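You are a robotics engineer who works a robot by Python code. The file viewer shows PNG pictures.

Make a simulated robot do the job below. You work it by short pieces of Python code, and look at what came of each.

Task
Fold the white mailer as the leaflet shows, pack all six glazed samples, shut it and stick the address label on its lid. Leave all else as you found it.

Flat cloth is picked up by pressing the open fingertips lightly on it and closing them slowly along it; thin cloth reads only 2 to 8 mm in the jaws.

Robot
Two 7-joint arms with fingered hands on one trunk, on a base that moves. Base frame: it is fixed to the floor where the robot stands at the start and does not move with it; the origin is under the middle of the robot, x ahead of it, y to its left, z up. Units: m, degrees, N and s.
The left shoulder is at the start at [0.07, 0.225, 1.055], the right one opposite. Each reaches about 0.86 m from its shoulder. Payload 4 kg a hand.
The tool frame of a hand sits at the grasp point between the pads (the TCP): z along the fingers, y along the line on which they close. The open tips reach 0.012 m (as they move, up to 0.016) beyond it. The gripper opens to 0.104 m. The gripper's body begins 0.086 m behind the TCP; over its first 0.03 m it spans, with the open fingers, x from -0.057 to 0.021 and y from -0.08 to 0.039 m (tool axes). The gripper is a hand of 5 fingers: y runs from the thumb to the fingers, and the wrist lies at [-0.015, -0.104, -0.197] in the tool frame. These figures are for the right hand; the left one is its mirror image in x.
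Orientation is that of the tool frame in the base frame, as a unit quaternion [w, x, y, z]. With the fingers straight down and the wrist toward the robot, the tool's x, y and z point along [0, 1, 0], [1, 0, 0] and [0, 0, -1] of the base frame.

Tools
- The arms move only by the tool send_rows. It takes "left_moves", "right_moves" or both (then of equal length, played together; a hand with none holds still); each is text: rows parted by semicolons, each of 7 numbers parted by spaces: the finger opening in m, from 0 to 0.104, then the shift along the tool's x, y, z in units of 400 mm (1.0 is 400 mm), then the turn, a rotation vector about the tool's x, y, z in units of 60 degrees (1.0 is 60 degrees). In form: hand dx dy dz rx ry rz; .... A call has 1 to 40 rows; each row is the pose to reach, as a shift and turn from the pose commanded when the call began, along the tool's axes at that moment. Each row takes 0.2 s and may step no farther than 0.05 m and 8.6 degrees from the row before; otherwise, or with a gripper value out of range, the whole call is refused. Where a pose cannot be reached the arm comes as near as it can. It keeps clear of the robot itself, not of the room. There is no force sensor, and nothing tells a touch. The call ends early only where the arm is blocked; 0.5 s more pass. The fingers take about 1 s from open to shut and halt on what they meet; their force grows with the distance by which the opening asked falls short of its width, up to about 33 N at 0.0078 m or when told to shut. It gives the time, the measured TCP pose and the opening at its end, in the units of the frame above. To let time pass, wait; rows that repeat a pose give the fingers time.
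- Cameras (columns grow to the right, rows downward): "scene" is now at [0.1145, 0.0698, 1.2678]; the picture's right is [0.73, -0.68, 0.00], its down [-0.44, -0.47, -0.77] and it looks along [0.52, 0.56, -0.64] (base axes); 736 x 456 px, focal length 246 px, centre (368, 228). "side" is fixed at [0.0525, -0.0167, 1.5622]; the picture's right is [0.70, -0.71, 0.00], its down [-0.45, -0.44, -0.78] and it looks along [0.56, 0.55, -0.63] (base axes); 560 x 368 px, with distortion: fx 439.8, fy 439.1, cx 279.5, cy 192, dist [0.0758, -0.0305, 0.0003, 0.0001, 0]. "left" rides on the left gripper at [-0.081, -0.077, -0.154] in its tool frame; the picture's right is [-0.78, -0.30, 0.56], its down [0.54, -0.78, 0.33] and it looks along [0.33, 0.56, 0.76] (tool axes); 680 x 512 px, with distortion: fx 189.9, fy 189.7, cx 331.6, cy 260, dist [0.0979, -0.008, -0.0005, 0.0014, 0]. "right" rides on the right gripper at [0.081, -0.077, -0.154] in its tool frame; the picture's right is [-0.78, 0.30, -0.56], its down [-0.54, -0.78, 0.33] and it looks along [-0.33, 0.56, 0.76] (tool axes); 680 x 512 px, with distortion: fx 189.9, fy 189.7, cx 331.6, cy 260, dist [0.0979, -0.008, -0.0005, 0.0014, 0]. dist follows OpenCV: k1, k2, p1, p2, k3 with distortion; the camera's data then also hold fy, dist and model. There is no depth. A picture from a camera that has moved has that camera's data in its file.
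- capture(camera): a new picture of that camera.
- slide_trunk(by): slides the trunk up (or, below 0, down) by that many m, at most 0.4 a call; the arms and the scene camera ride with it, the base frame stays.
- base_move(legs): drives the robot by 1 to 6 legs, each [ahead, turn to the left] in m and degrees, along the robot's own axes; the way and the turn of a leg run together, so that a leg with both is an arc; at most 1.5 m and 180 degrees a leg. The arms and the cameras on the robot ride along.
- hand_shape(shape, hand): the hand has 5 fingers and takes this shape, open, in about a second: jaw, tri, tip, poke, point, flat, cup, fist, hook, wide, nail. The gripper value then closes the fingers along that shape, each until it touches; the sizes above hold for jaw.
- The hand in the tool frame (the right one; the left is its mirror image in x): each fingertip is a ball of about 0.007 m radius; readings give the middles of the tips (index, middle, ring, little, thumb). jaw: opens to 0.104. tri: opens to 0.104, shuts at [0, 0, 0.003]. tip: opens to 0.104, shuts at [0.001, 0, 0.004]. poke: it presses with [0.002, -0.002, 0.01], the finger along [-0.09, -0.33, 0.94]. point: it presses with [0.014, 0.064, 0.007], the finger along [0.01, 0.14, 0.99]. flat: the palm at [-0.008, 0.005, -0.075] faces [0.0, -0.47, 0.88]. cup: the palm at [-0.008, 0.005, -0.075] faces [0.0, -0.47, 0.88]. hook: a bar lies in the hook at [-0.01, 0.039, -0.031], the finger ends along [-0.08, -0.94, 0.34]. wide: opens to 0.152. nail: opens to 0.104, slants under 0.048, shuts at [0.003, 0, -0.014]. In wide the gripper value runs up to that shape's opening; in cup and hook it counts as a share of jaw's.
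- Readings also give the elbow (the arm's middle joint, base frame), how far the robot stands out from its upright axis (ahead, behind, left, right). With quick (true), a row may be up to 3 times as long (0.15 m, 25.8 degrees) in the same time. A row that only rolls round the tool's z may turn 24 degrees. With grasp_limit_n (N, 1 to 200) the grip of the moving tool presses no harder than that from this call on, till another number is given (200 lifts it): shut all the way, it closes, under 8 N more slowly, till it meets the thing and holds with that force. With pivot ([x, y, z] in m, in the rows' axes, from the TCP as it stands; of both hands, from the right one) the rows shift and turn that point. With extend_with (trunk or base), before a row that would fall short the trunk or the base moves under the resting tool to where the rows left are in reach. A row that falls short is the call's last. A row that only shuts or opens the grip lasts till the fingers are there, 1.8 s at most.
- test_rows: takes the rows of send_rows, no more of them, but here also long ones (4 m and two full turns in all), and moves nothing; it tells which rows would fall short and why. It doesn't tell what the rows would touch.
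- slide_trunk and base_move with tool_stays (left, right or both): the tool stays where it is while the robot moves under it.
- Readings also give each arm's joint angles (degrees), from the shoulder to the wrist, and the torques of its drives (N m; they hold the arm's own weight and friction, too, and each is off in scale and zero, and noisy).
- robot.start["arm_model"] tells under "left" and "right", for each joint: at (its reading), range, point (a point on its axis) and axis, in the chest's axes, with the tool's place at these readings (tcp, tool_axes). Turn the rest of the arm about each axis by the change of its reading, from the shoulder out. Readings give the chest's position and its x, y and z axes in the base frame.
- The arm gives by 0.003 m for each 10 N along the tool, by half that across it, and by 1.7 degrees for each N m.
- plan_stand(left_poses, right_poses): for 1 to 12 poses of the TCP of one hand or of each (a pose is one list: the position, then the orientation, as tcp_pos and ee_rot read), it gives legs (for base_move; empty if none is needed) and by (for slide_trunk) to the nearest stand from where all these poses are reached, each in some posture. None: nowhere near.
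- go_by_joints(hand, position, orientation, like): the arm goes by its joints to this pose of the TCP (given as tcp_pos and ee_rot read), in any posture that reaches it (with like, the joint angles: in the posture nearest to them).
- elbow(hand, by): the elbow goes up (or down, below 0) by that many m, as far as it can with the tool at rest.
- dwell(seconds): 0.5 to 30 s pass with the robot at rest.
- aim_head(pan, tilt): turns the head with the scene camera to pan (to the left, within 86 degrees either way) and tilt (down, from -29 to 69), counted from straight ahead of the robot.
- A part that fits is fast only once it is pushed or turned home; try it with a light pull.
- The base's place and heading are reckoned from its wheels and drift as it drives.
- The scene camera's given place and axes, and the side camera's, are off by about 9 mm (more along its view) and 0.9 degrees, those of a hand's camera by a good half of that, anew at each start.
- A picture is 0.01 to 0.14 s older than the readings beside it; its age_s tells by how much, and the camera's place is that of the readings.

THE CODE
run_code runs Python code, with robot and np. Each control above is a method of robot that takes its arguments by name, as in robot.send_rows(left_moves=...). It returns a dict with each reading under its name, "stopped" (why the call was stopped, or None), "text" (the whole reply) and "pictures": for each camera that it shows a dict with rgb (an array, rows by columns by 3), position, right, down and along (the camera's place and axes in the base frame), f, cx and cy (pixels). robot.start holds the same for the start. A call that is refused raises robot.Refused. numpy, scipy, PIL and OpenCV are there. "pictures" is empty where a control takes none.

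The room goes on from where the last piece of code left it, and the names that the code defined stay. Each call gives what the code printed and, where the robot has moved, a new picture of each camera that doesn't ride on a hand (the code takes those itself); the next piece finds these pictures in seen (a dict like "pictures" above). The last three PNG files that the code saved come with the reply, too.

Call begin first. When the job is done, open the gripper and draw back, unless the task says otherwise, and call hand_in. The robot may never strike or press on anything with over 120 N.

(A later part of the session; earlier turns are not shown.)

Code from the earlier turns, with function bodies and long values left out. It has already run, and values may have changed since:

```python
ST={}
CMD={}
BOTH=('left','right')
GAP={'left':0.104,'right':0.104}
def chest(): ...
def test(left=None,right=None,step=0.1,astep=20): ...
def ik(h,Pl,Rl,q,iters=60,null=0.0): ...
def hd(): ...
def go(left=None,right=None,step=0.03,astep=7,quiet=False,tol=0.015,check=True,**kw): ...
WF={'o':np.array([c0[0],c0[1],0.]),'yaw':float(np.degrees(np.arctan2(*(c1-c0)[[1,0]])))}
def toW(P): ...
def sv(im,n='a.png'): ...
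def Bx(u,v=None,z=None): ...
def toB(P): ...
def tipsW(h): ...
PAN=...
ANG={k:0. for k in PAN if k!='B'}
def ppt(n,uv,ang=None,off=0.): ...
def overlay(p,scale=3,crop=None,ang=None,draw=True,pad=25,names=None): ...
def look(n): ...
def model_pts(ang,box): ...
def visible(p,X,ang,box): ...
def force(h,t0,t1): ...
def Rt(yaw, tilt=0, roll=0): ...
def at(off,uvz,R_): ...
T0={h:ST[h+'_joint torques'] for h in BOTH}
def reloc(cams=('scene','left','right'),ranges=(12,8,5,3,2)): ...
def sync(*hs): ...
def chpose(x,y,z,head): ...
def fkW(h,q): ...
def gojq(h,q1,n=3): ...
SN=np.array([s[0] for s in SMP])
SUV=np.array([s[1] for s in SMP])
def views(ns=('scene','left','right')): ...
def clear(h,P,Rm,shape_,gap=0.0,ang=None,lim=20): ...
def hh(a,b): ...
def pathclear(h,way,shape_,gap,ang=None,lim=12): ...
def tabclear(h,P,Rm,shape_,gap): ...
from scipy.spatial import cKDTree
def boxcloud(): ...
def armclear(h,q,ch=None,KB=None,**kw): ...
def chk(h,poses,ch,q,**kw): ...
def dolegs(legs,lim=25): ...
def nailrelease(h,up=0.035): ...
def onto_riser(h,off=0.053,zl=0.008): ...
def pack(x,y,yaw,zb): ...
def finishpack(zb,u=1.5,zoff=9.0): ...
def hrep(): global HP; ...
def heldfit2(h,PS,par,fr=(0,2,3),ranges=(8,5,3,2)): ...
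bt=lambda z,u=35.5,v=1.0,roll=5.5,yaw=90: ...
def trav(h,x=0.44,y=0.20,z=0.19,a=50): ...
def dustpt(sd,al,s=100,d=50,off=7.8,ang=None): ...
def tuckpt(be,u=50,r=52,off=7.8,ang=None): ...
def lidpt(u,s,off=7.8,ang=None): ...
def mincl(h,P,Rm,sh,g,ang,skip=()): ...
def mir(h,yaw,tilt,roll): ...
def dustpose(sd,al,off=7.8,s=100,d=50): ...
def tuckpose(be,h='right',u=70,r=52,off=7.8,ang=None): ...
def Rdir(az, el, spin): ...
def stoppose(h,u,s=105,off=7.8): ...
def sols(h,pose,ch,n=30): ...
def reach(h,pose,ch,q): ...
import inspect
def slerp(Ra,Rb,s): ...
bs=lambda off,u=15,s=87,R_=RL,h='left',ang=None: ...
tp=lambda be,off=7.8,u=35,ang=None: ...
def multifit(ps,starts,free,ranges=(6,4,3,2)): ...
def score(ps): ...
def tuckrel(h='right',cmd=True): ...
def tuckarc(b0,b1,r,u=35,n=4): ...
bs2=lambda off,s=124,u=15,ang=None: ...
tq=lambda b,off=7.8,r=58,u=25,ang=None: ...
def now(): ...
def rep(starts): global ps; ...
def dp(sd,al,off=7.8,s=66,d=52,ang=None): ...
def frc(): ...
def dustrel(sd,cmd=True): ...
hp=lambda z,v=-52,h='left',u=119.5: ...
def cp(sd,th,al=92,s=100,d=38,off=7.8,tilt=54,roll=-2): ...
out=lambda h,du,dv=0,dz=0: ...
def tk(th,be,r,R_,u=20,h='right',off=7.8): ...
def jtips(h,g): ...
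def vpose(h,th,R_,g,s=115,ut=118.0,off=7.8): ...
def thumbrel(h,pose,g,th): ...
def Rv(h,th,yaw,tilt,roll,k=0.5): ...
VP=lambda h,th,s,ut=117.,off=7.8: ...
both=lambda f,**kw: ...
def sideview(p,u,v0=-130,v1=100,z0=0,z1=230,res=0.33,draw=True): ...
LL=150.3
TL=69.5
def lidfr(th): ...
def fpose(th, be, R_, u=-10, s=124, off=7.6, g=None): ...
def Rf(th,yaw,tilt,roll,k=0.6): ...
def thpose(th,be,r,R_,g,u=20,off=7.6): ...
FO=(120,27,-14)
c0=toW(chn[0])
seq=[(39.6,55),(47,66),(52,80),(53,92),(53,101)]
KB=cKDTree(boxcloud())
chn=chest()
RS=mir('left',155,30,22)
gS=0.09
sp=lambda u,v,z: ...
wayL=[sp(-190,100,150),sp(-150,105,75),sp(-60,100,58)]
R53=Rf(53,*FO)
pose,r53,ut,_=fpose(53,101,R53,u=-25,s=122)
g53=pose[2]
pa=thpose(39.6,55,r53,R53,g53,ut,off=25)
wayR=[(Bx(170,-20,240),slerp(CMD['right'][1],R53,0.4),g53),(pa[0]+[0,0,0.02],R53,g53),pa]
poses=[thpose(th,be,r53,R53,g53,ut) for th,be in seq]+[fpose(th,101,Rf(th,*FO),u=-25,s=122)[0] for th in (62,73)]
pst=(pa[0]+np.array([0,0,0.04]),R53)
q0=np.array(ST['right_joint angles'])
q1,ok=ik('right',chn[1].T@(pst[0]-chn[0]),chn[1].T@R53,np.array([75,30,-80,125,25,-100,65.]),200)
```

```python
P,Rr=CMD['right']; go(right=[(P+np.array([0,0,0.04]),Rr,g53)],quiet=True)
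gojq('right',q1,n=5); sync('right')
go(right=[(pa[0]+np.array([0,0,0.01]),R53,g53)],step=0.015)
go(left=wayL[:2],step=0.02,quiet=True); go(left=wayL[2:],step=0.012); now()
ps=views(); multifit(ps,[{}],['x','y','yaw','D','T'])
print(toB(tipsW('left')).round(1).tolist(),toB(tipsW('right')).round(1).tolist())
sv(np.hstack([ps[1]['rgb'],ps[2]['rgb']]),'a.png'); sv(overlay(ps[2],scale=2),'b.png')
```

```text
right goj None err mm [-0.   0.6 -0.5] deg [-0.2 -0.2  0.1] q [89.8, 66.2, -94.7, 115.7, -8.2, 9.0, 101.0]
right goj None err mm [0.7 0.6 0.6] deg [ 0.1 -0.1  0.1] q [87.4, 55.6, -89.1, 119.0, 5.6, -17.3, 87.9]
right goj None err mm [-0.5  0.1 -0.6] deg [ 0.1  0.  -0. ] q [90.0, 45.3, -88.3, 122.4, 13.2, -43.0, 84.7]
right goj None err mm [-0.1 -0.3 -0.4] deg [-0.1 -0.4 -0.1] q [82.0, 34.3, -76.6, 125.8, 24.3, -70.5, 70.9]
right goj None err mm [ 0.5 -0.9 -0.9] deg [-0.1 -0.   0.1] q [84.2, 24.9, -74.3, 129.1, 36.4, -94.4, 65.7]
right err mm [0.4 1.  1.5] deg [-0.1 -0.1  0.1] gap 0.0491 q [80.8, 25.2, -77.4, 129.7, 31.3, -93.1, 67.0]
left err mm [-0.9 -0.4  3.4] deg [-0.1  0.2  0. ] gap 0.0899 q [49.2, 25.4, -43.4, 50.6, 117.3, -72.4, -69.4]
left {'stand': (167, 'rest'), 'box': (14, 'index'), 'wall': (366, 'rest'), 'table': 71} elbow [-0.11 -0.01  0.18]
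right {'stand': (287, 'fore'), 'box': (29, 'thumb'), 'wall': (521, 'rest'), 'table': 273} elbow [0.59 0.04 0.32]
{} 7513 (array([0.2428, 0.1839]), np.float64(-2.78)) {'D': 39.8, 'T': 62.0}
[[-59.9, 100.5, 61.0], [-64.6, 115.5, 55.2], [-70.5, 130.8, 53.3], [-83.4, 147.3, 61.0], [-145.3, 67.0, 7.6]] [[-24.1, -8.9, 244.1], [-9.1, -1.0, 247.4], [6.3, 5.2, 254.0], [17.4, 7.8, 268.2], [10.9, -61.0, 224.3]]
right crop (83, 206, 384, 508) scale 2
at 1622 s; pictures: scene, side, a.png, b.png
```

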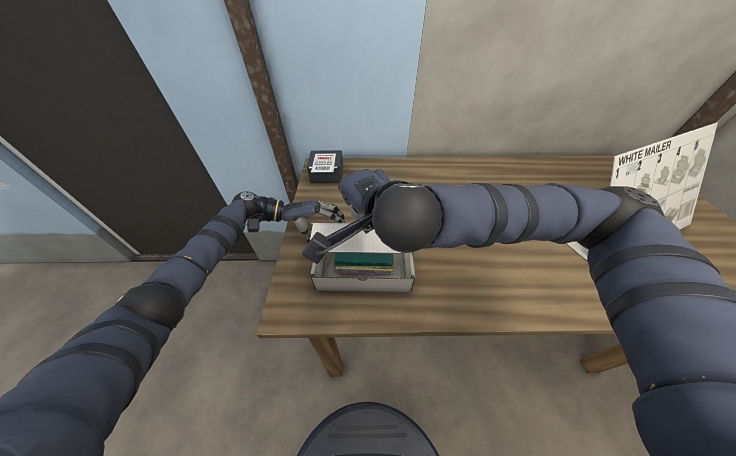

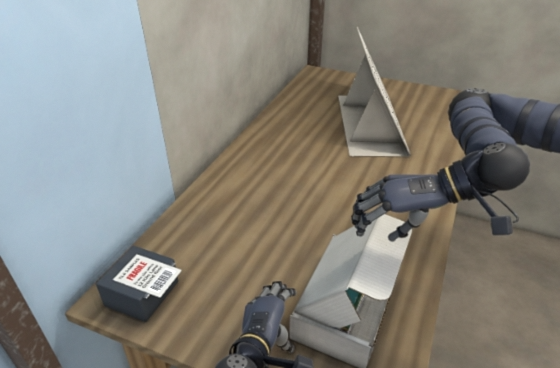

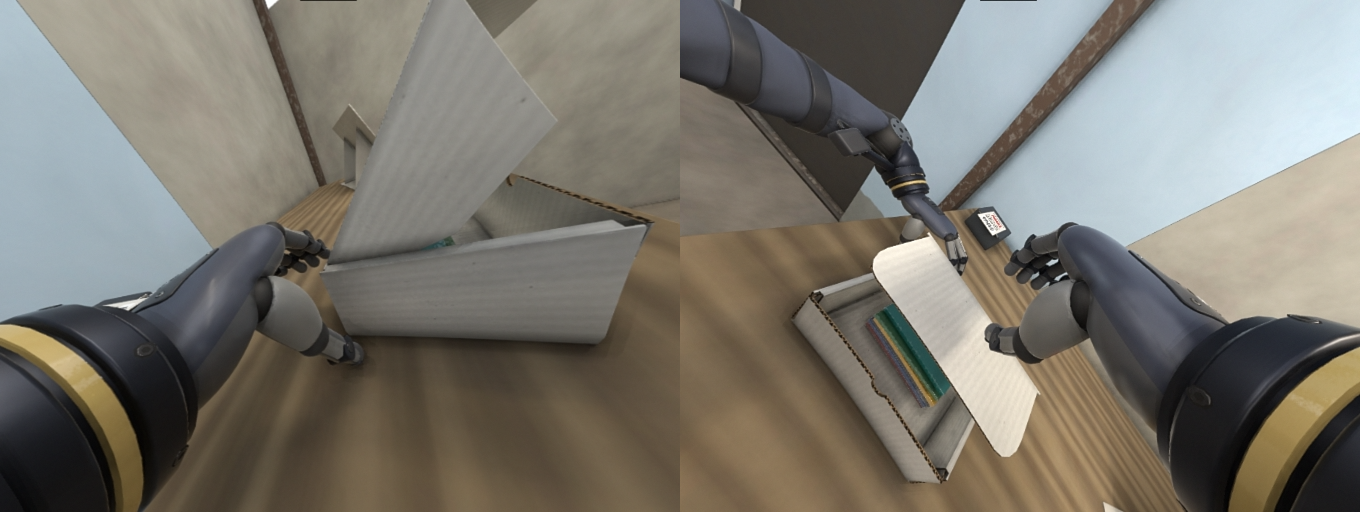

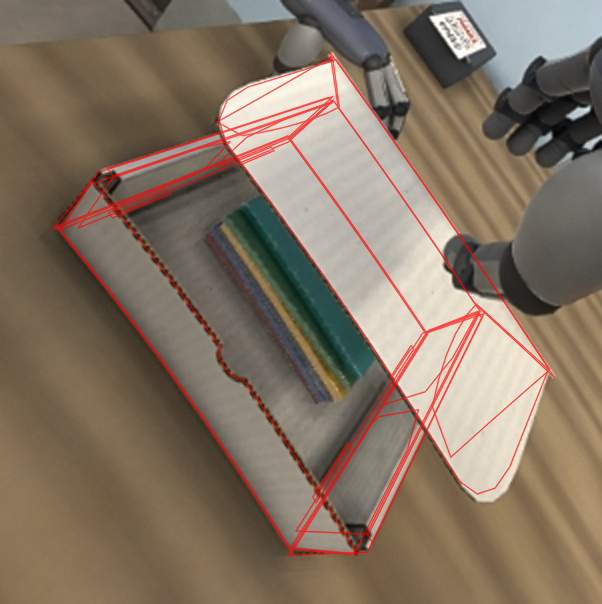

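```python
go(left=[sp(-60,100,66),sp(-60,84.3,65)],step=0.005)
print(toB(tipsW('left')).round(1).tolist())
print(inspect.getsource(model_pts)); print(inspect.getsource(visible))
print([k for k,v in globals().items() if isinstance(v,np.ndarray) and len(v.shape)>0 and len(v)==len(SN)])
```

```text
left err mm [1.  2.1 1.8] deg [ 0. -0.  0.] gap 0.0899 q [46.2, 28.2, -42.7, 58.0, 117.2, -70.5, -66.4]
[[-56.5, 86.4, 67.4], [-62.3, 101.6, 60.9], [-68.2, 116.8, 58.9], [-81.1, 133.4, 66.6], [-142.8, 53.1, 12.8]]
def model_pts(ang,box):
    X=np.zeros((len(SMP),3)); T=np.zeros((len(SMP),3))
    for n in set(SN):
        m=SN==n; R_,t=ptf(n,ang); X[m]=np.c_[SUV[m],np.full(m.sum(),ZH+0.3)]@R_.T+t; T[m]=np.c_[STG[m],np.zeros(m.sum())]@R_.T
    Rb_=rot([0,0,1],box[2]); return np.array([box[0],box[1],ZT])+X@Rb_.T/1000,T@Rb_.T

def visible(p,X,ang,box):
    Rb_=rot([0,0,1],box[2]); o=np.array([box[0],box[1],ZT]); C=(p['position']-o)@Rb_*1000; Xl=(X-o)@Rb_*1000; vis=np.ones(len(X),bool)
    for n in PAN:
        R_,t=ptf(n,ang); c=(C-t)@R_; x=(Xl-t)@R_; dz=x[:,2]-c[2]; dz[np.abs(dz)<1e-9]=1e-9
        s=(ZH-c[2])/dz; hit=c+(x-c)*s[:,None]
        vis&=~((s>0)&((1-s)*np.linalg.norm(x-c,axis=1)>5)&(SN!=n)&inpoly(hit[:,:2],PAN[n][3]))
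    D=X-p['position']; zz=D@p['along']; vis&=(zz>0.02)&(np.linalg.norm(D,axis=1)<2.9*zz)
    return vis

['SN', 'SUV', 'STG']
at 1623 s; pictures: scene, side
```

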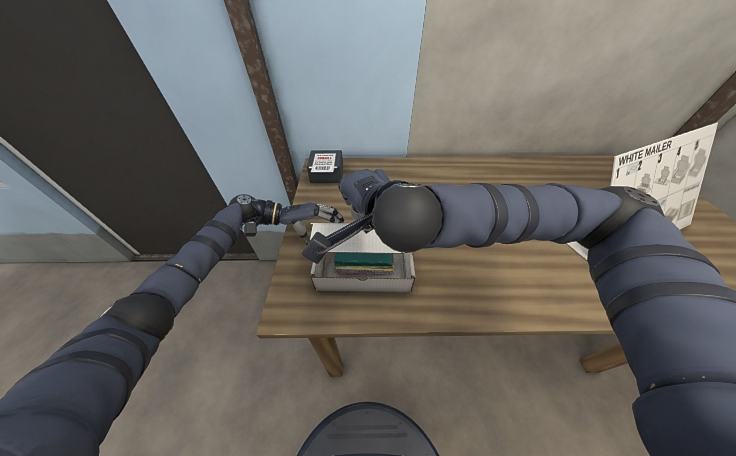

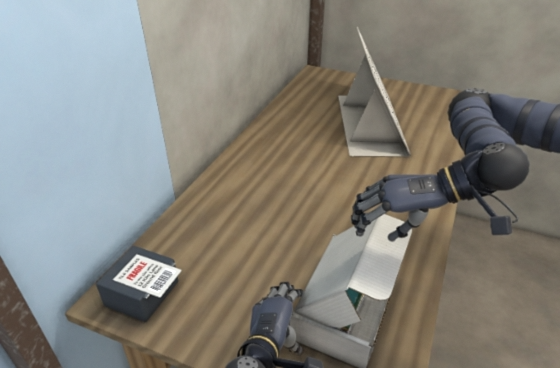

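```python
m=SN=='T'; SUV[m,1]=302.3+(SUV[m,1]-301)*69.5/67
m=SN=='D'; SUV[m,1]=152+(SUV[m,1]-152)*150.3/149
PAN['T']=('D',(0,302.3),(1,0),[(x,302.3+(y-301)*69.5/67) for x,y in PAN['T'][3]])
PAN['D']=('K',(0,152),(1,0),[(-110,152),(110,152),(110,302.3),(-110,302.3)])
ps=views(); multifit(ps,[{'T':56},{'T':60}],['x','y','yaw','D','T','F'])
th0=ANG['D']+ANG['K']-90; b0=ANG['T']
def state():
    H,S_,D_=lidfr(ANG['D']+ANG['K']-90); tips=toB(tipsW('right')); b=np.radians(ANG['T']); t=np.cos(b)*S_+np.sin(b)*D_; n=np.sin(b)*S_-np.cos(b)*D_
    C=H+LL*S_; tip=C+TL*t; Fw=ppt('F',[(0,-151)])[0]
    print('index s,off',round((tips[0]-H)@S_,1),round(-(tips[0]-H)@D_,1),'thumb r,off',round((tips[4]-C)@t,1),round((tips[4]-C)@n,1),'tuck tip',tip[1:].round(1),'radius',round(np.linalg.norm((tip-H)[1:]),1),'wall',round(np.linalg.norm((Fw-H)[1:])-0.8,1))
way=[thpose(th0,b0,r53+2,R53,g53,ut,off=10)]+[thpose(th,be,r,R53,g53,ut) for th,be,r in ((th0+1,b0+3,r53+2),(46,68,r53+1.5),(50,80,r53+1),(51,90,r53))]
go(right=way,step=0.005)
ps=views(); multifit(ps,[{'D':51,'T':89},{'D':56,'T':76},{'D':47,'T':97}],['x','y','yaw','D','T']); state()
sv(np.hstack([ps[1]['rgb'],ps[2]['rgb']]),'a.png'); sv(overlay(ps[2],scale=2),'b.png')
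```

```text
{'T': 56} 7761 (array([0.2432, 0.1843]), np.float64(-2.67)) {'D': 39.7, 'T': 57.0, 'F': 85.9}
{'T': 60} 7756 (array([0.2432, 0.1843]), np.float64(-2.66)) {'D': 39.7, 'T': 57.2, 'F': 85.9}
right err mm [ 0.7 -0.4  1.7] deg [-0.3 -0.2  0.1] gap 0.0508 q [71.5, 26.1, -85.7, 130.2, 17.5, -90.0, 70.1]
{'D': 51, 'T': 89} 8186 (array([0.2428, 0.184 ]), np.float64(-2.57)) {'D': 53.6, 'T': 86.1}
{'D': 56, 'T': 76} 7264 (array([0.2428, 0.1842]), np.float64(-2.86)) {'D': 54.7, 'T': 82.1}
{'D': 47, 'T': 97} 4846 (array([0.2426, 0.1843]), np.float64(-2.85)) {'D': 48.0, 'T': 96.9}
index s,off 131.5 13.9 thumb r,off 34.8 9.2 tuck tip [-88.5 113.9] radius 169.8 wall 158.2
right crop (122, 177, 428, 490) scale 2
at 1627 s; pictures: scene, side, a.png, b.png
```

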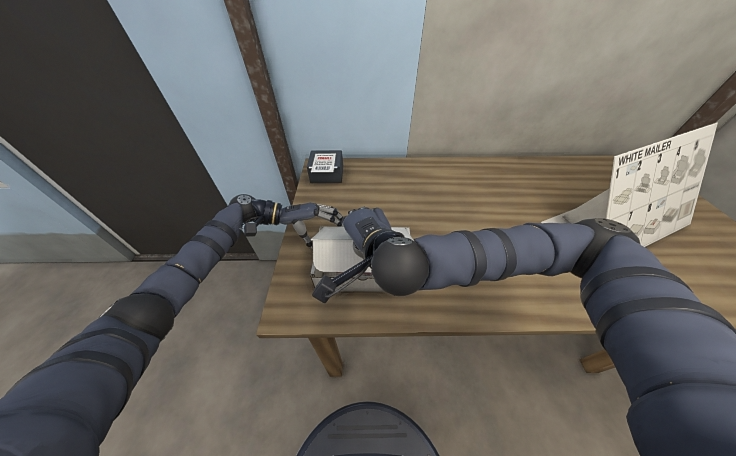

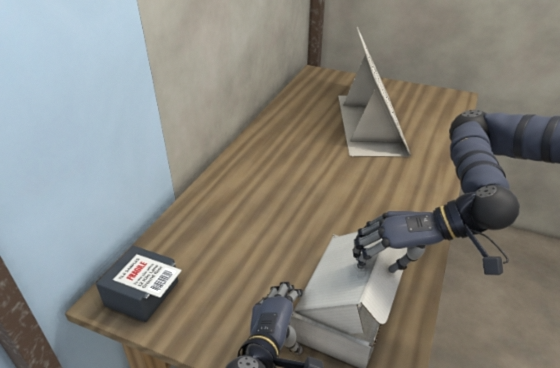

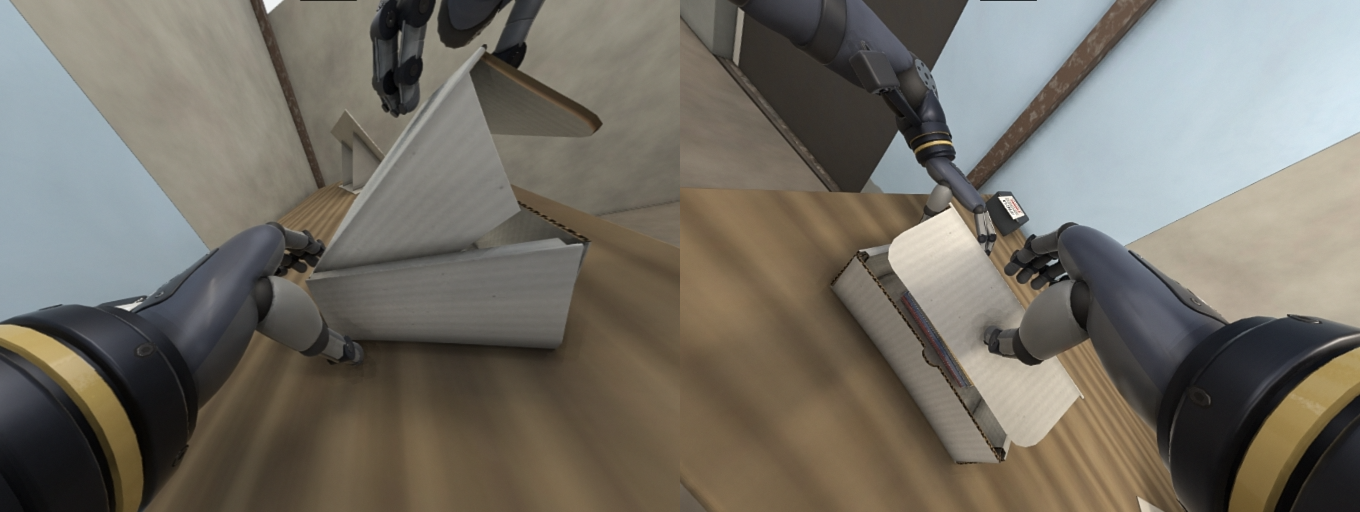

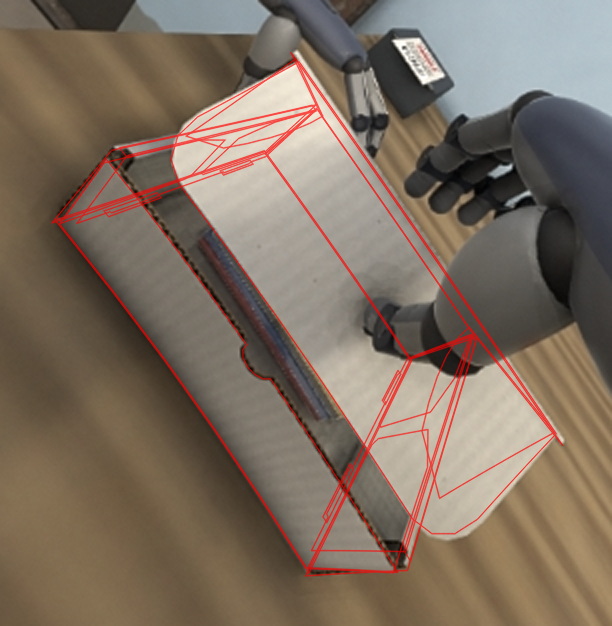

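```python
def vp2(th,be,r,R_,u=None,ioff=7.6,off=7.6):
    u=ut if u is None else u; H,S_,D_=lidfr(th)
    def io(g): P,_,_=thpose(th,be,r,R_,g,u,off); return -(toB(P+R_@jtips('right',g)[0])-H)@D_-ioff
    g=0.1*io(0)/(io(0)-io(0.1)); return thpose(th,be,r,R_,g,u,off)
for th,be,r in ((54,94,35),(55,102,35),(62,102,35),(68,102,34),(73,102,32)):
    p=vp2(th,be,r,Rf(th,*FO)); H,S_,D_=lidfr(th); print(th,be,round(p[2]*1000,1),round((toB(p[0]+p[1]@jtips('right',p[2])[0])-H)@S_),clear('right',p[0],p[1],'jaw',p[2],{'D':th+0.5,'T':be},lim=10))
way=[thpose(53.5,94,35,R53,g53,ut),thpose(54,103,35,R53,g53,ut,off=7.6)]
go(right=way,step=0.003)
ps=views(); multifit(ps,[{'D':54,'T':100},{'D':56,'T':95}],['x','y','yaw','D','T']); state()
sv(np.hstack([ps[1]['rgb'],ps[2]['rgb']]),'a.png'); sv(sideview(ps[1],-105),'b.png')
```

```text
54 94 44.7 129 {'index-D': -1, 'rest-D': 5, 'thumb-T': -1}
55 102 45.4 124 {'index-D': -1, 'rest-D': 5, 'thumb-T': -2}
62 102 47.3 121 {'index-D': -1, 'rest-D': 5, 'thumb-T': -2}
68 102 47.7 119 {'index-D': -1, 'rest-D': 4, 'thumb-T': -2}
73 102 46.5 119 {'index-D': -1, 'rest-D': 4, 'thumb-F': 6, 'thumb-T': -2}
right err mm [ 0.4 -0.9  2.5] deg [-0.3 -0.2  0.1] gap 0.0497 q [70.6, 26.3, -86.4, 129.1, 16.2, -88.6, 70.0]
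{'D': 54, 'T': 100} 8597 (array([0.2434, 0.1836]), np.float64(-2.61)) {'D': 54.7, 'T': 97.6}
{'D': 56, 'T': 95} 8584 (array([0.2434, 0.1836]), np.float64(-2.61)) {'D': 54.8, 'T': 97.5}
index s,off 122.1 11.9 thumb r,off 32.6 5.9 tuck tip [-77.7 102.9] radius 157.1 wall 158.2
at 1629 s; pictures: scene, side, a.png, b.png
```

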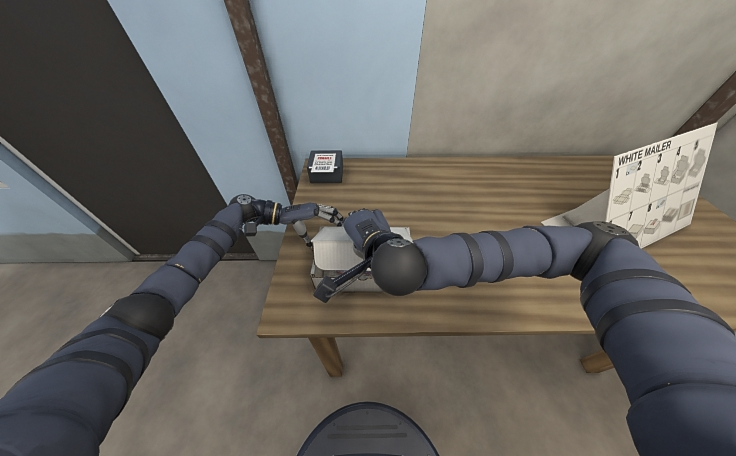

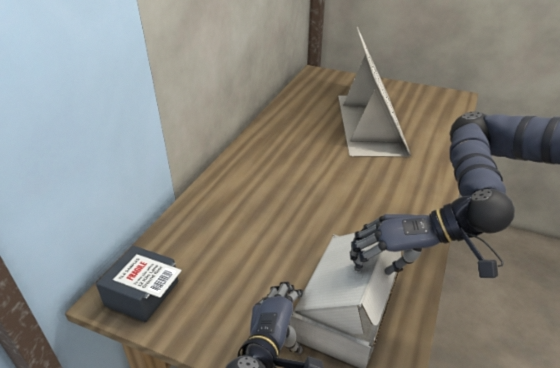

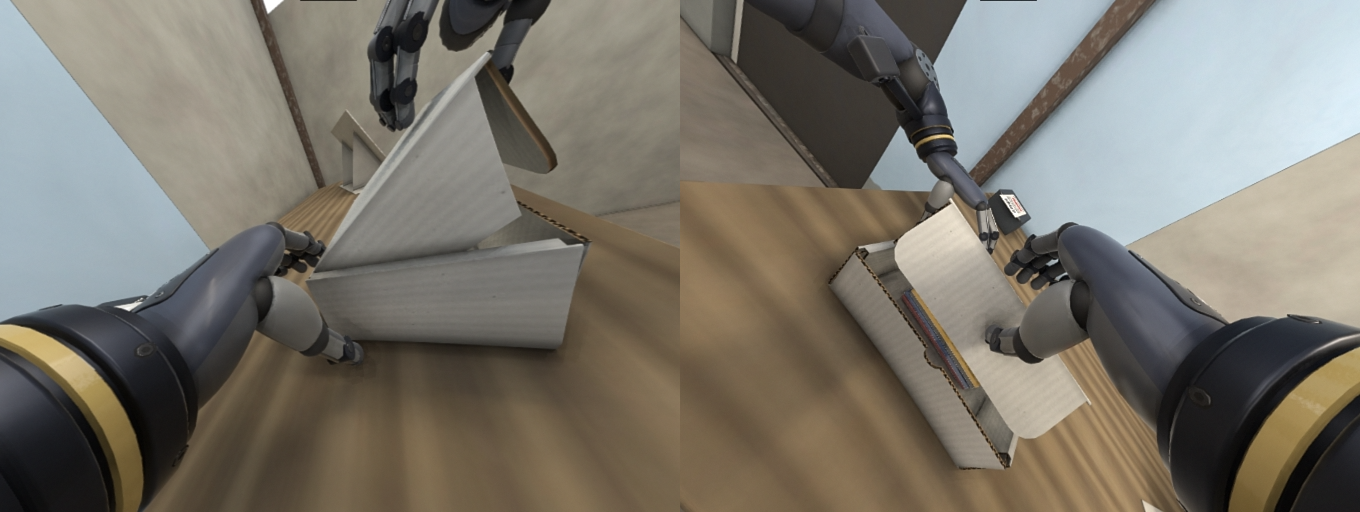

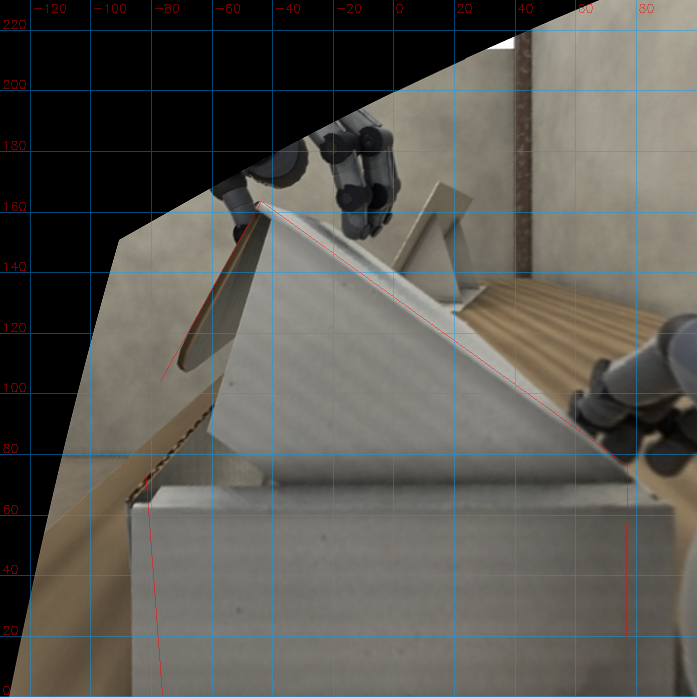

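```python
way=[vp2(th,106.5,35,Rf(th,*FO),ioff=7.0) for th in (55,58,61.5)]
go(right=way,step=0.003)
ps=views(); multifit(ps,[{'D':61,'T':101},{'D':62,'T':97},{'D':60,'T':105}],['x','y','yaw','D','T']); state()
sv(np.hstack([ps[1]['rgb'],ps[2]['rgb']]),'a.png'); sv(overlay(ps[2],scale=3,draw=False),'b.png'); sv(sideview(ps[1],-90),'c.png')
```

```text
right err mm [ 0.8 -1.   1.6] deg [-0.2 -0.1 -0.3] gap 0.0473 q [68.0, 26.3, -92.1, 130.5, 4.9, -89.6, 72.8]
{'D': 61, 'T': 101} 9408 (array([0.2434, 0.1833]), np.float64(-2.59)) {'D': 62.2, 'T': 100.9}
{'D': 62, 'T': 97} 9398 (array([0.2434, 0.1833]), np.float64(-2.61)) {'D': 62.2, 'T': 100.9}
{'D': 60, 'T': 105} 9409 (array([0.2434, 0.1833]), np.float64(-2.59)) {'D': 62.2, 'T': 100.9}
index s,off 120.3 7.8 thumb r,off 34.6 5.8 tuck tip [-75.9  81.2] radius 153.1 wall 158.2
right crop (121, 168, 439, 499) scale 3
at 1631 s; pictures: scene, side, a.png, b.png, c.png
```

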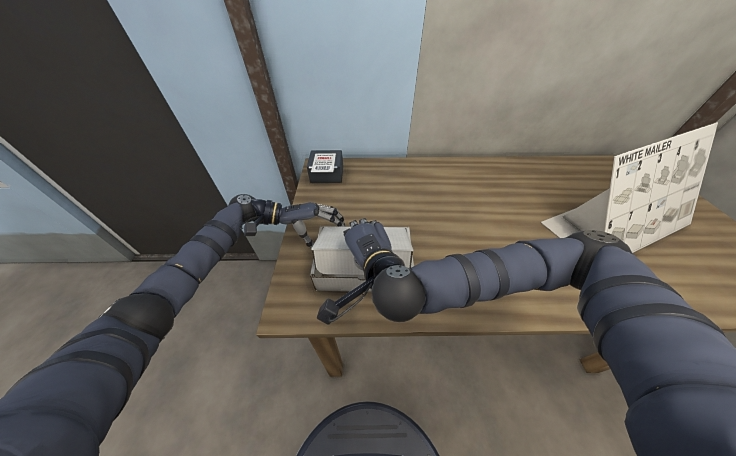

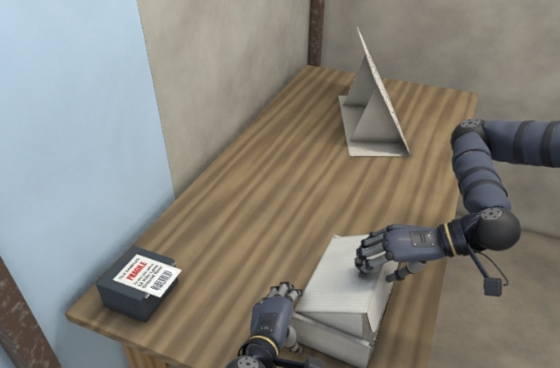

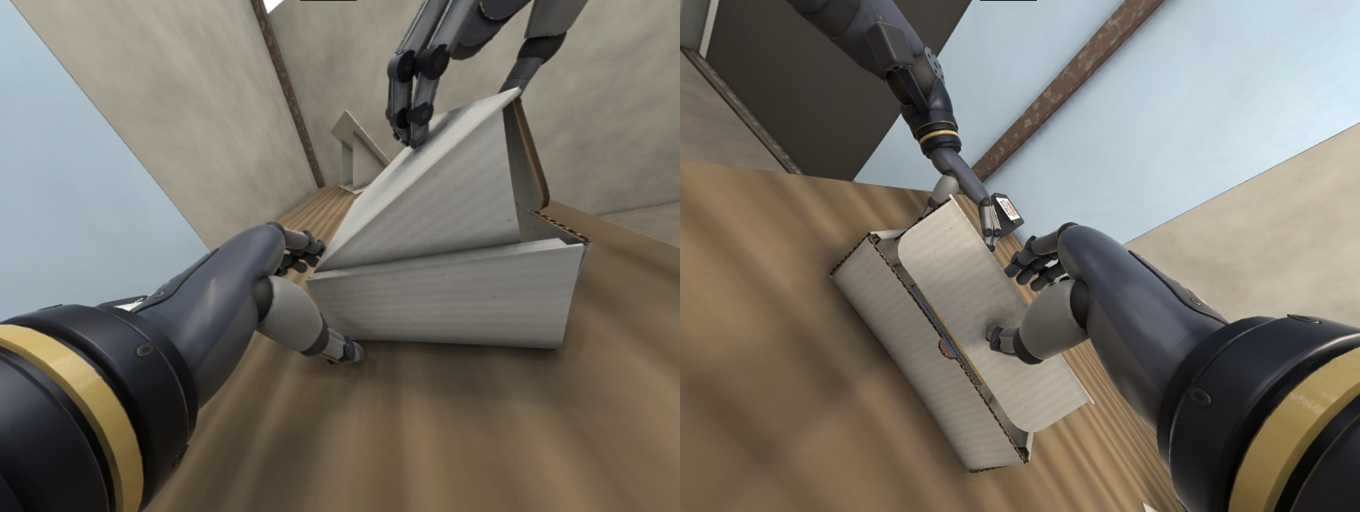

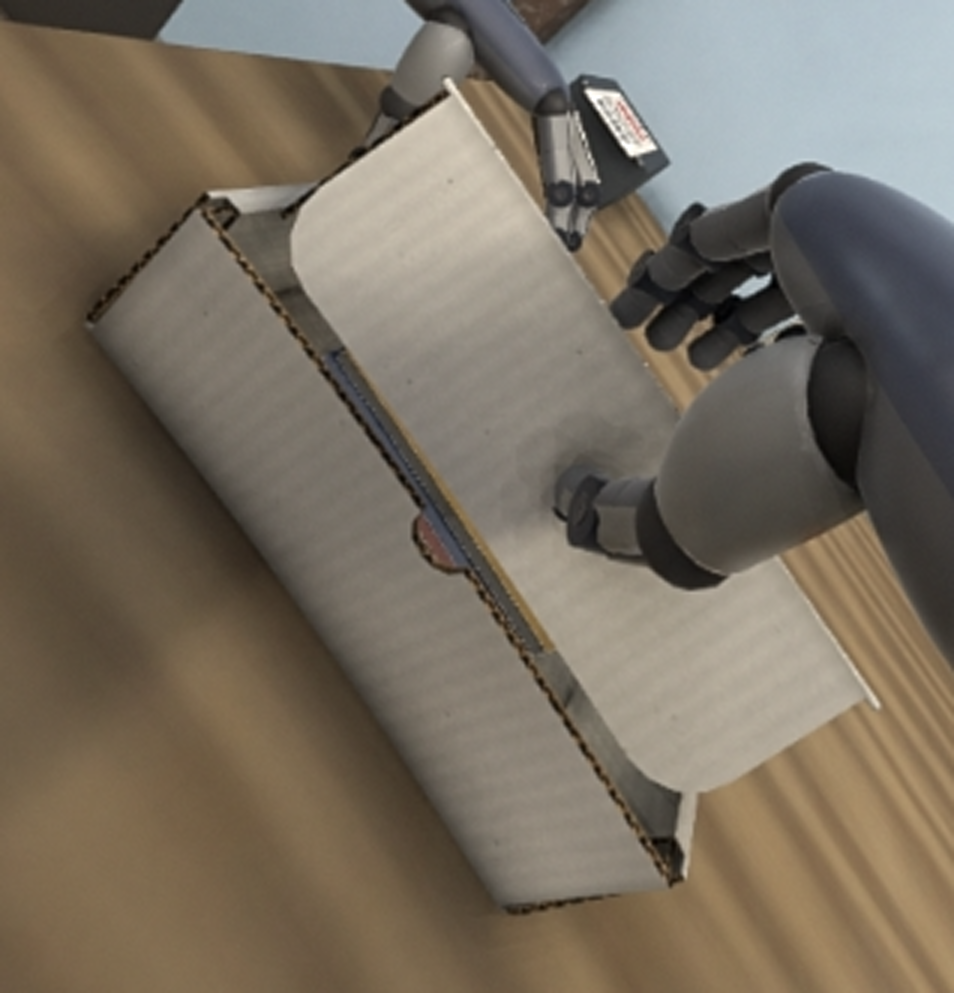

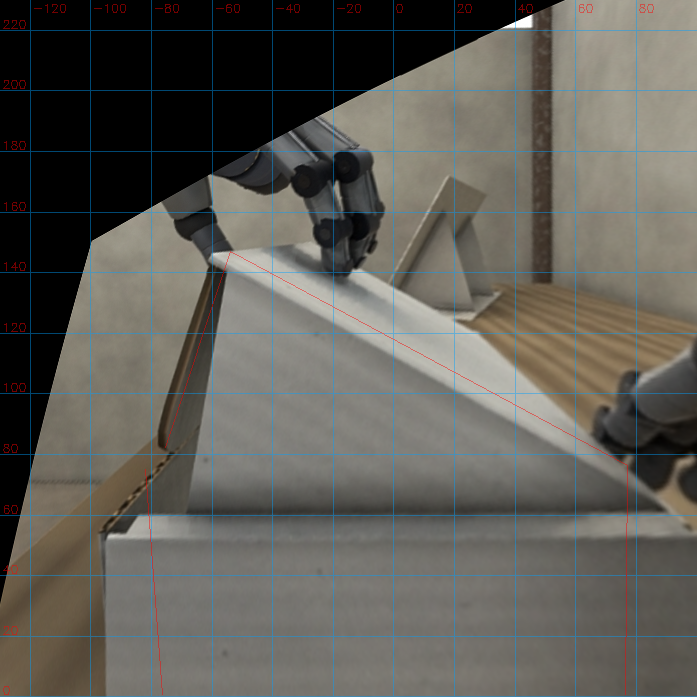

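```python
way=[vp2(th,be,r,Rf(th,*FO),ioff=7.0) for th,be,r in ((65,106.5,35),(69,105,34),(72.5,103,32.5))]
go(right=way,step=0.003)
ps=views(); multifit(ps,[{'D':73,'T':98},{'D':70,'T':100},{'D':65,'T':98}],['x','y','yaw','D','T','F']); state()
sv(np.hstack([ps[1]['rgb'],ps[2]['rgb']]),'a.png'); sv(overlay(ps[2],scale=3,draw=False),'b.png')
```

```text
right err mm [-0.4  1.1  1.6] deg [-0.1 -0.1 -0. ] gap 0.0469 q [64.7, 25.7, -99.4, 130.3, -9.5, -90.8, 75.5]
{'D': 73, 'T': 98} 11204 (array([0.243 , 0.1839]), np.float64(-2.19)) {'D': 72.2, 'T': 99.7, 'F': 85.5}
{'D': 70, 'T': 100} 11146 (array([0.2431, 0.1838]), np.float64(-2.12)) {'D': 72.2, 'T': 99.9, 'F': 85.7}
{'D': 65, 'T': 98} 7707 (array([0.2444, 0.1831]), np.float64(-2.8)) {'D': 65.9, 'T': 97.9, 'F': 85.1}
index s,off 117.6 7.3 thumb r,off 34.1 4.6 tuck tip [-76.   54.9] radius 154.6 wall 158.7
right crop (129, 166, 441, 501) scale 3
at 1633 s; pictures: scene, side, a.png, b.png
```

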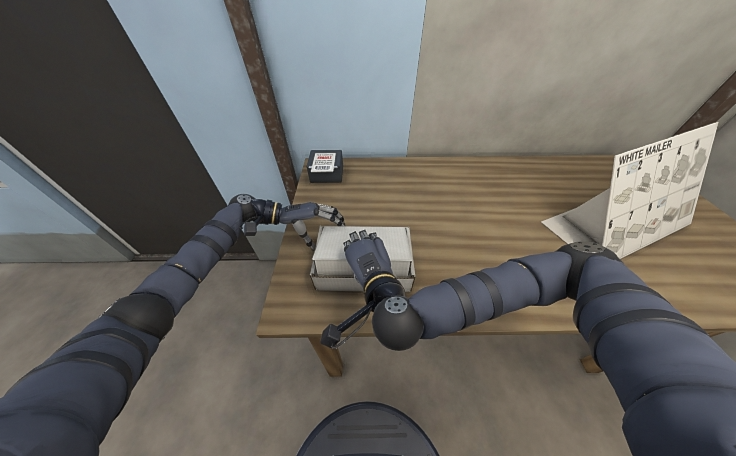

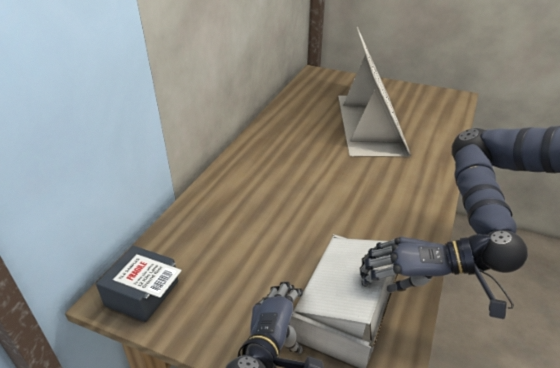

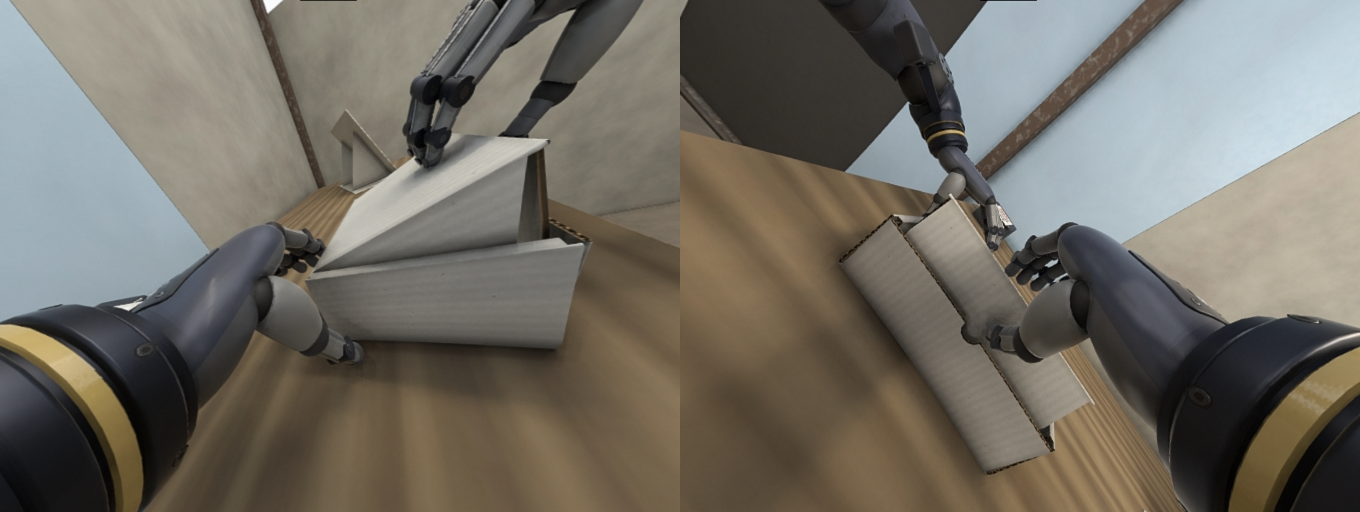

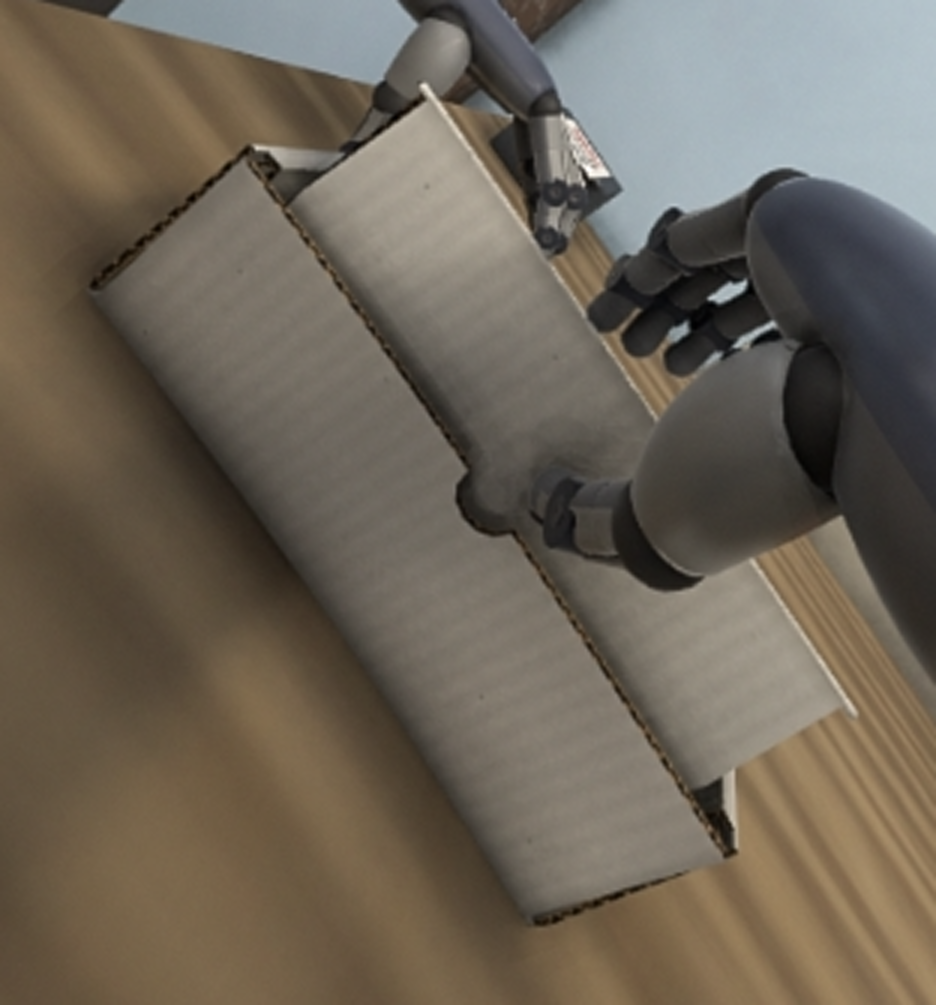

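```python
Rn=CMD['right'][1].copy(); gn=GAP['right']; I0=toB(CMD['right'][0]+Rn@jtips('right',gn)[0]); H,S_,D_=lidfr(72.5); s0=(I0-H)@S_; print(I0,s0)
def ip(th,s,R_,g,u=None,off=7.0):
    H,S_,D_=lidfr(th); return at(jtips('right',g)[0],H+np.array([I0[0] if u is None else u,0,0])+s*S_-off*D_,R_)+(g,)
Re=Rt(120,20,-10)
for th,s,R_,g in ((73,s0,Rn,0.075),(80,s0,slerp(Rn,Re,.5),0.08),(90,s0,Re,0.08),(92,s0+5,Re,0.08)):
    p=ip(th,s,R_,g); print(th,clear('right',p[0],p[1],'jaw',g,{'D':th+0.5,'T':93},lim=12),tabclear('right',p[0],p[1],'jaw',g))
go(right=[ip(72.5+0.2*i,s0,Rn,g) for i,g in enumerate((0.051,0.056,0.062,0.068,0.074,0.08))],step=0.003)
go(right=[ip(79,s0,slerp(Rn,Re,.5),0.08),ip(85,s0,Re,0.08)],step=0.003,astep=2)
ps=views(); multifit(ps,[{'D':85,'T':92},{'D':88,'T':90}],['x','y','yaw','D','F']); state()
sv(np.hstack([ps[1]['rgb'],ps[2]['rgb']]),'a.png')
```

```text
[-23.2514 -33.8511 118.5037] 118.56385073856471
73 {'index-D': -2, 'rest-D': 4, 'thumb-F': 7, 'thumb-T': 11} {'body': 144, 'index': 109, 'rest': 113, 'thumb': 66}
80 {'index-D': -2, 'rest-D': 2} {'body': 145, 'index': 95, 'rest': 98, 'thumb': 57}
90 {'index-D': -2, 'rest-D': 1} {'body': 138, 'index': 75, 'rest': 77, 'thumb': 44}
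92 {'index-D': -2, 'rest-D': 0} {'body': 134, 'index': 70, 'rest': 73, 'thumb': 40}
right err mm [0.7 0.5 0.6] deg [-0.   0.1  0.2] gap 0.0811 q [62.7, 26.9, -101.2, 131.8, -12.9, -91.5, 76.1]
right err mm [-1.3  0.3  1.4] deg [-0.   0.3 -0.2] gap 0.0792 q [63.8, 29.0, -96.5, 131.5, 2.4, -85.8, 75.1]
{'D': 85, 'T': 92} 11945 (array([0.2426, 0.1836]), np.float64(-2.82)) {'D': 84.3, 'F': 86.3}
{'D': 88, 'T': 90} 11962 (array([0.2427, 0.1837]), np.float64(-2.85)) {'D': 84.3, 'F': 86.2}
index s,off 117.9 5.4 thumb r,off 33.2 38.6 tuck tip [-79.7  23.4] radius 165.6 wall 157.8
at 1637 s; pictures: scene, side, a.png
```

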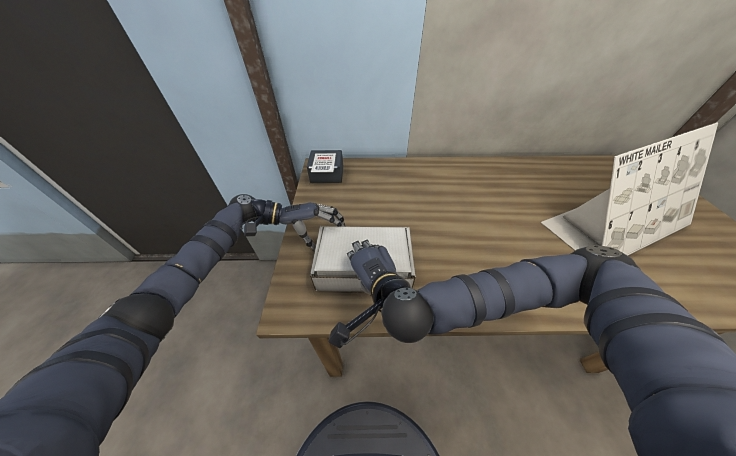

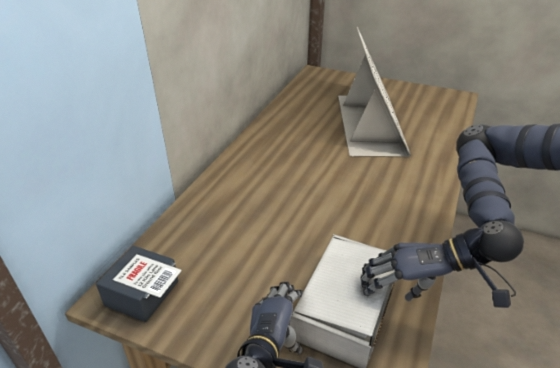

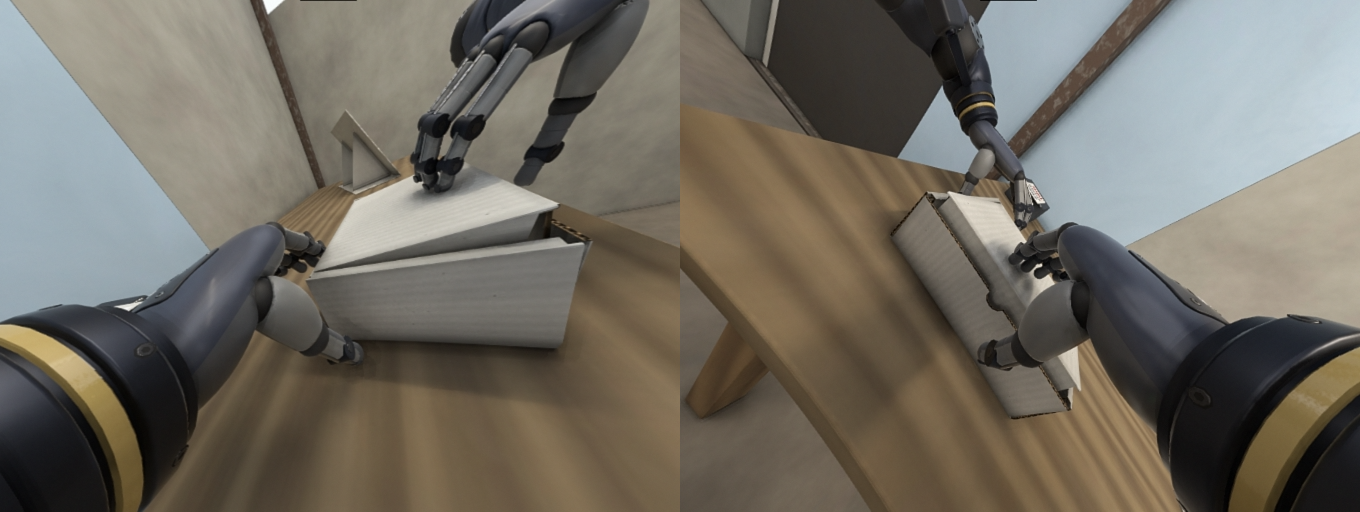

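```python
for h in BOTH: T0[h]=ST[h+'_joint torques']
go(right=[ip(89,s0,Re,0.08),ip(91.5,s0,Re,0.08)],step=0.002); print(force('right',T0['right'],ST['right_joint torques']),toB(tipsW('right'))[:2].round(1).tolist())
go(right=[ip(93.2,s0,Re,0.08)],step=0.002); print(force('right',T0['right'],ST['right_joint torques']),toB(tipsW('right'))[:2].round(1).tolist())
pl=look('left'); robot.dwell(seconds=5)
go(right=[ip(89,s0,Re,0.08),ip(80,s0,Re,0.08)],step=0.002)
robot.dwell(seconds=2)
ps=views(); multifit(ps,[{'D':90,'T':90},{'D':87,'T':90}],['x','y','yaw','D','F'])
sv(np.hstack([pl['rgb'],ps[1]['rgb']]),'a.png'); sv(overlay(ps[2],scale=3,draw=False),'b.png'); sv(np.vstack([sideview(pl,-110,z1=110),sideview(ps[1],-110,z1=110)]),'c.png')
```

```text
right err mm [0.2 1.8 2.4] deg [ 0.1  0.4 -0.4] gap 0.08 q [62.2, 29.0, -97.6, 130.3, 0.0, -84.8, 75.6]
[-1.5 -0.4 -1. ] [[-22.3, -39.4, 82.8], [-7.5, -31.7, 85.4]]
right err mm [-1.6  1.6  2.1] deg [ 0.2  0.4 -0.3] gap 0.08 q [61.8, 29.0, -97.9, 130.0, -0.7, -84.4, 75.8]
[-1.3  0.2  0.7] [[-24.1, -39.1, 79.1], [-9.3, -31.5, 81.7]]
right err mm [-0.   0.7  1.2] deg [-0.1  0.2 -0.4] gap 0.0803 q [64.9, 28.8, -95.6, 132.0, 4.2, -86.5, 74.7]
{'D': 90, 'T': 90} 11951 (array([0.2432, 0.1832]), np.float64(-2.88)) {'D': 92.5, 'F': 88.1}
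{'D': 87, 'T': 90} 9125 (array([0.2426, 0.1824]), np.float64(-2.84)) {'D': 88.7, 'F': 88.9}
right crop (177, 171, 419, 448) scale 3
at 1650 s; pictures: scene, side, a.png, b.png, c.png
```

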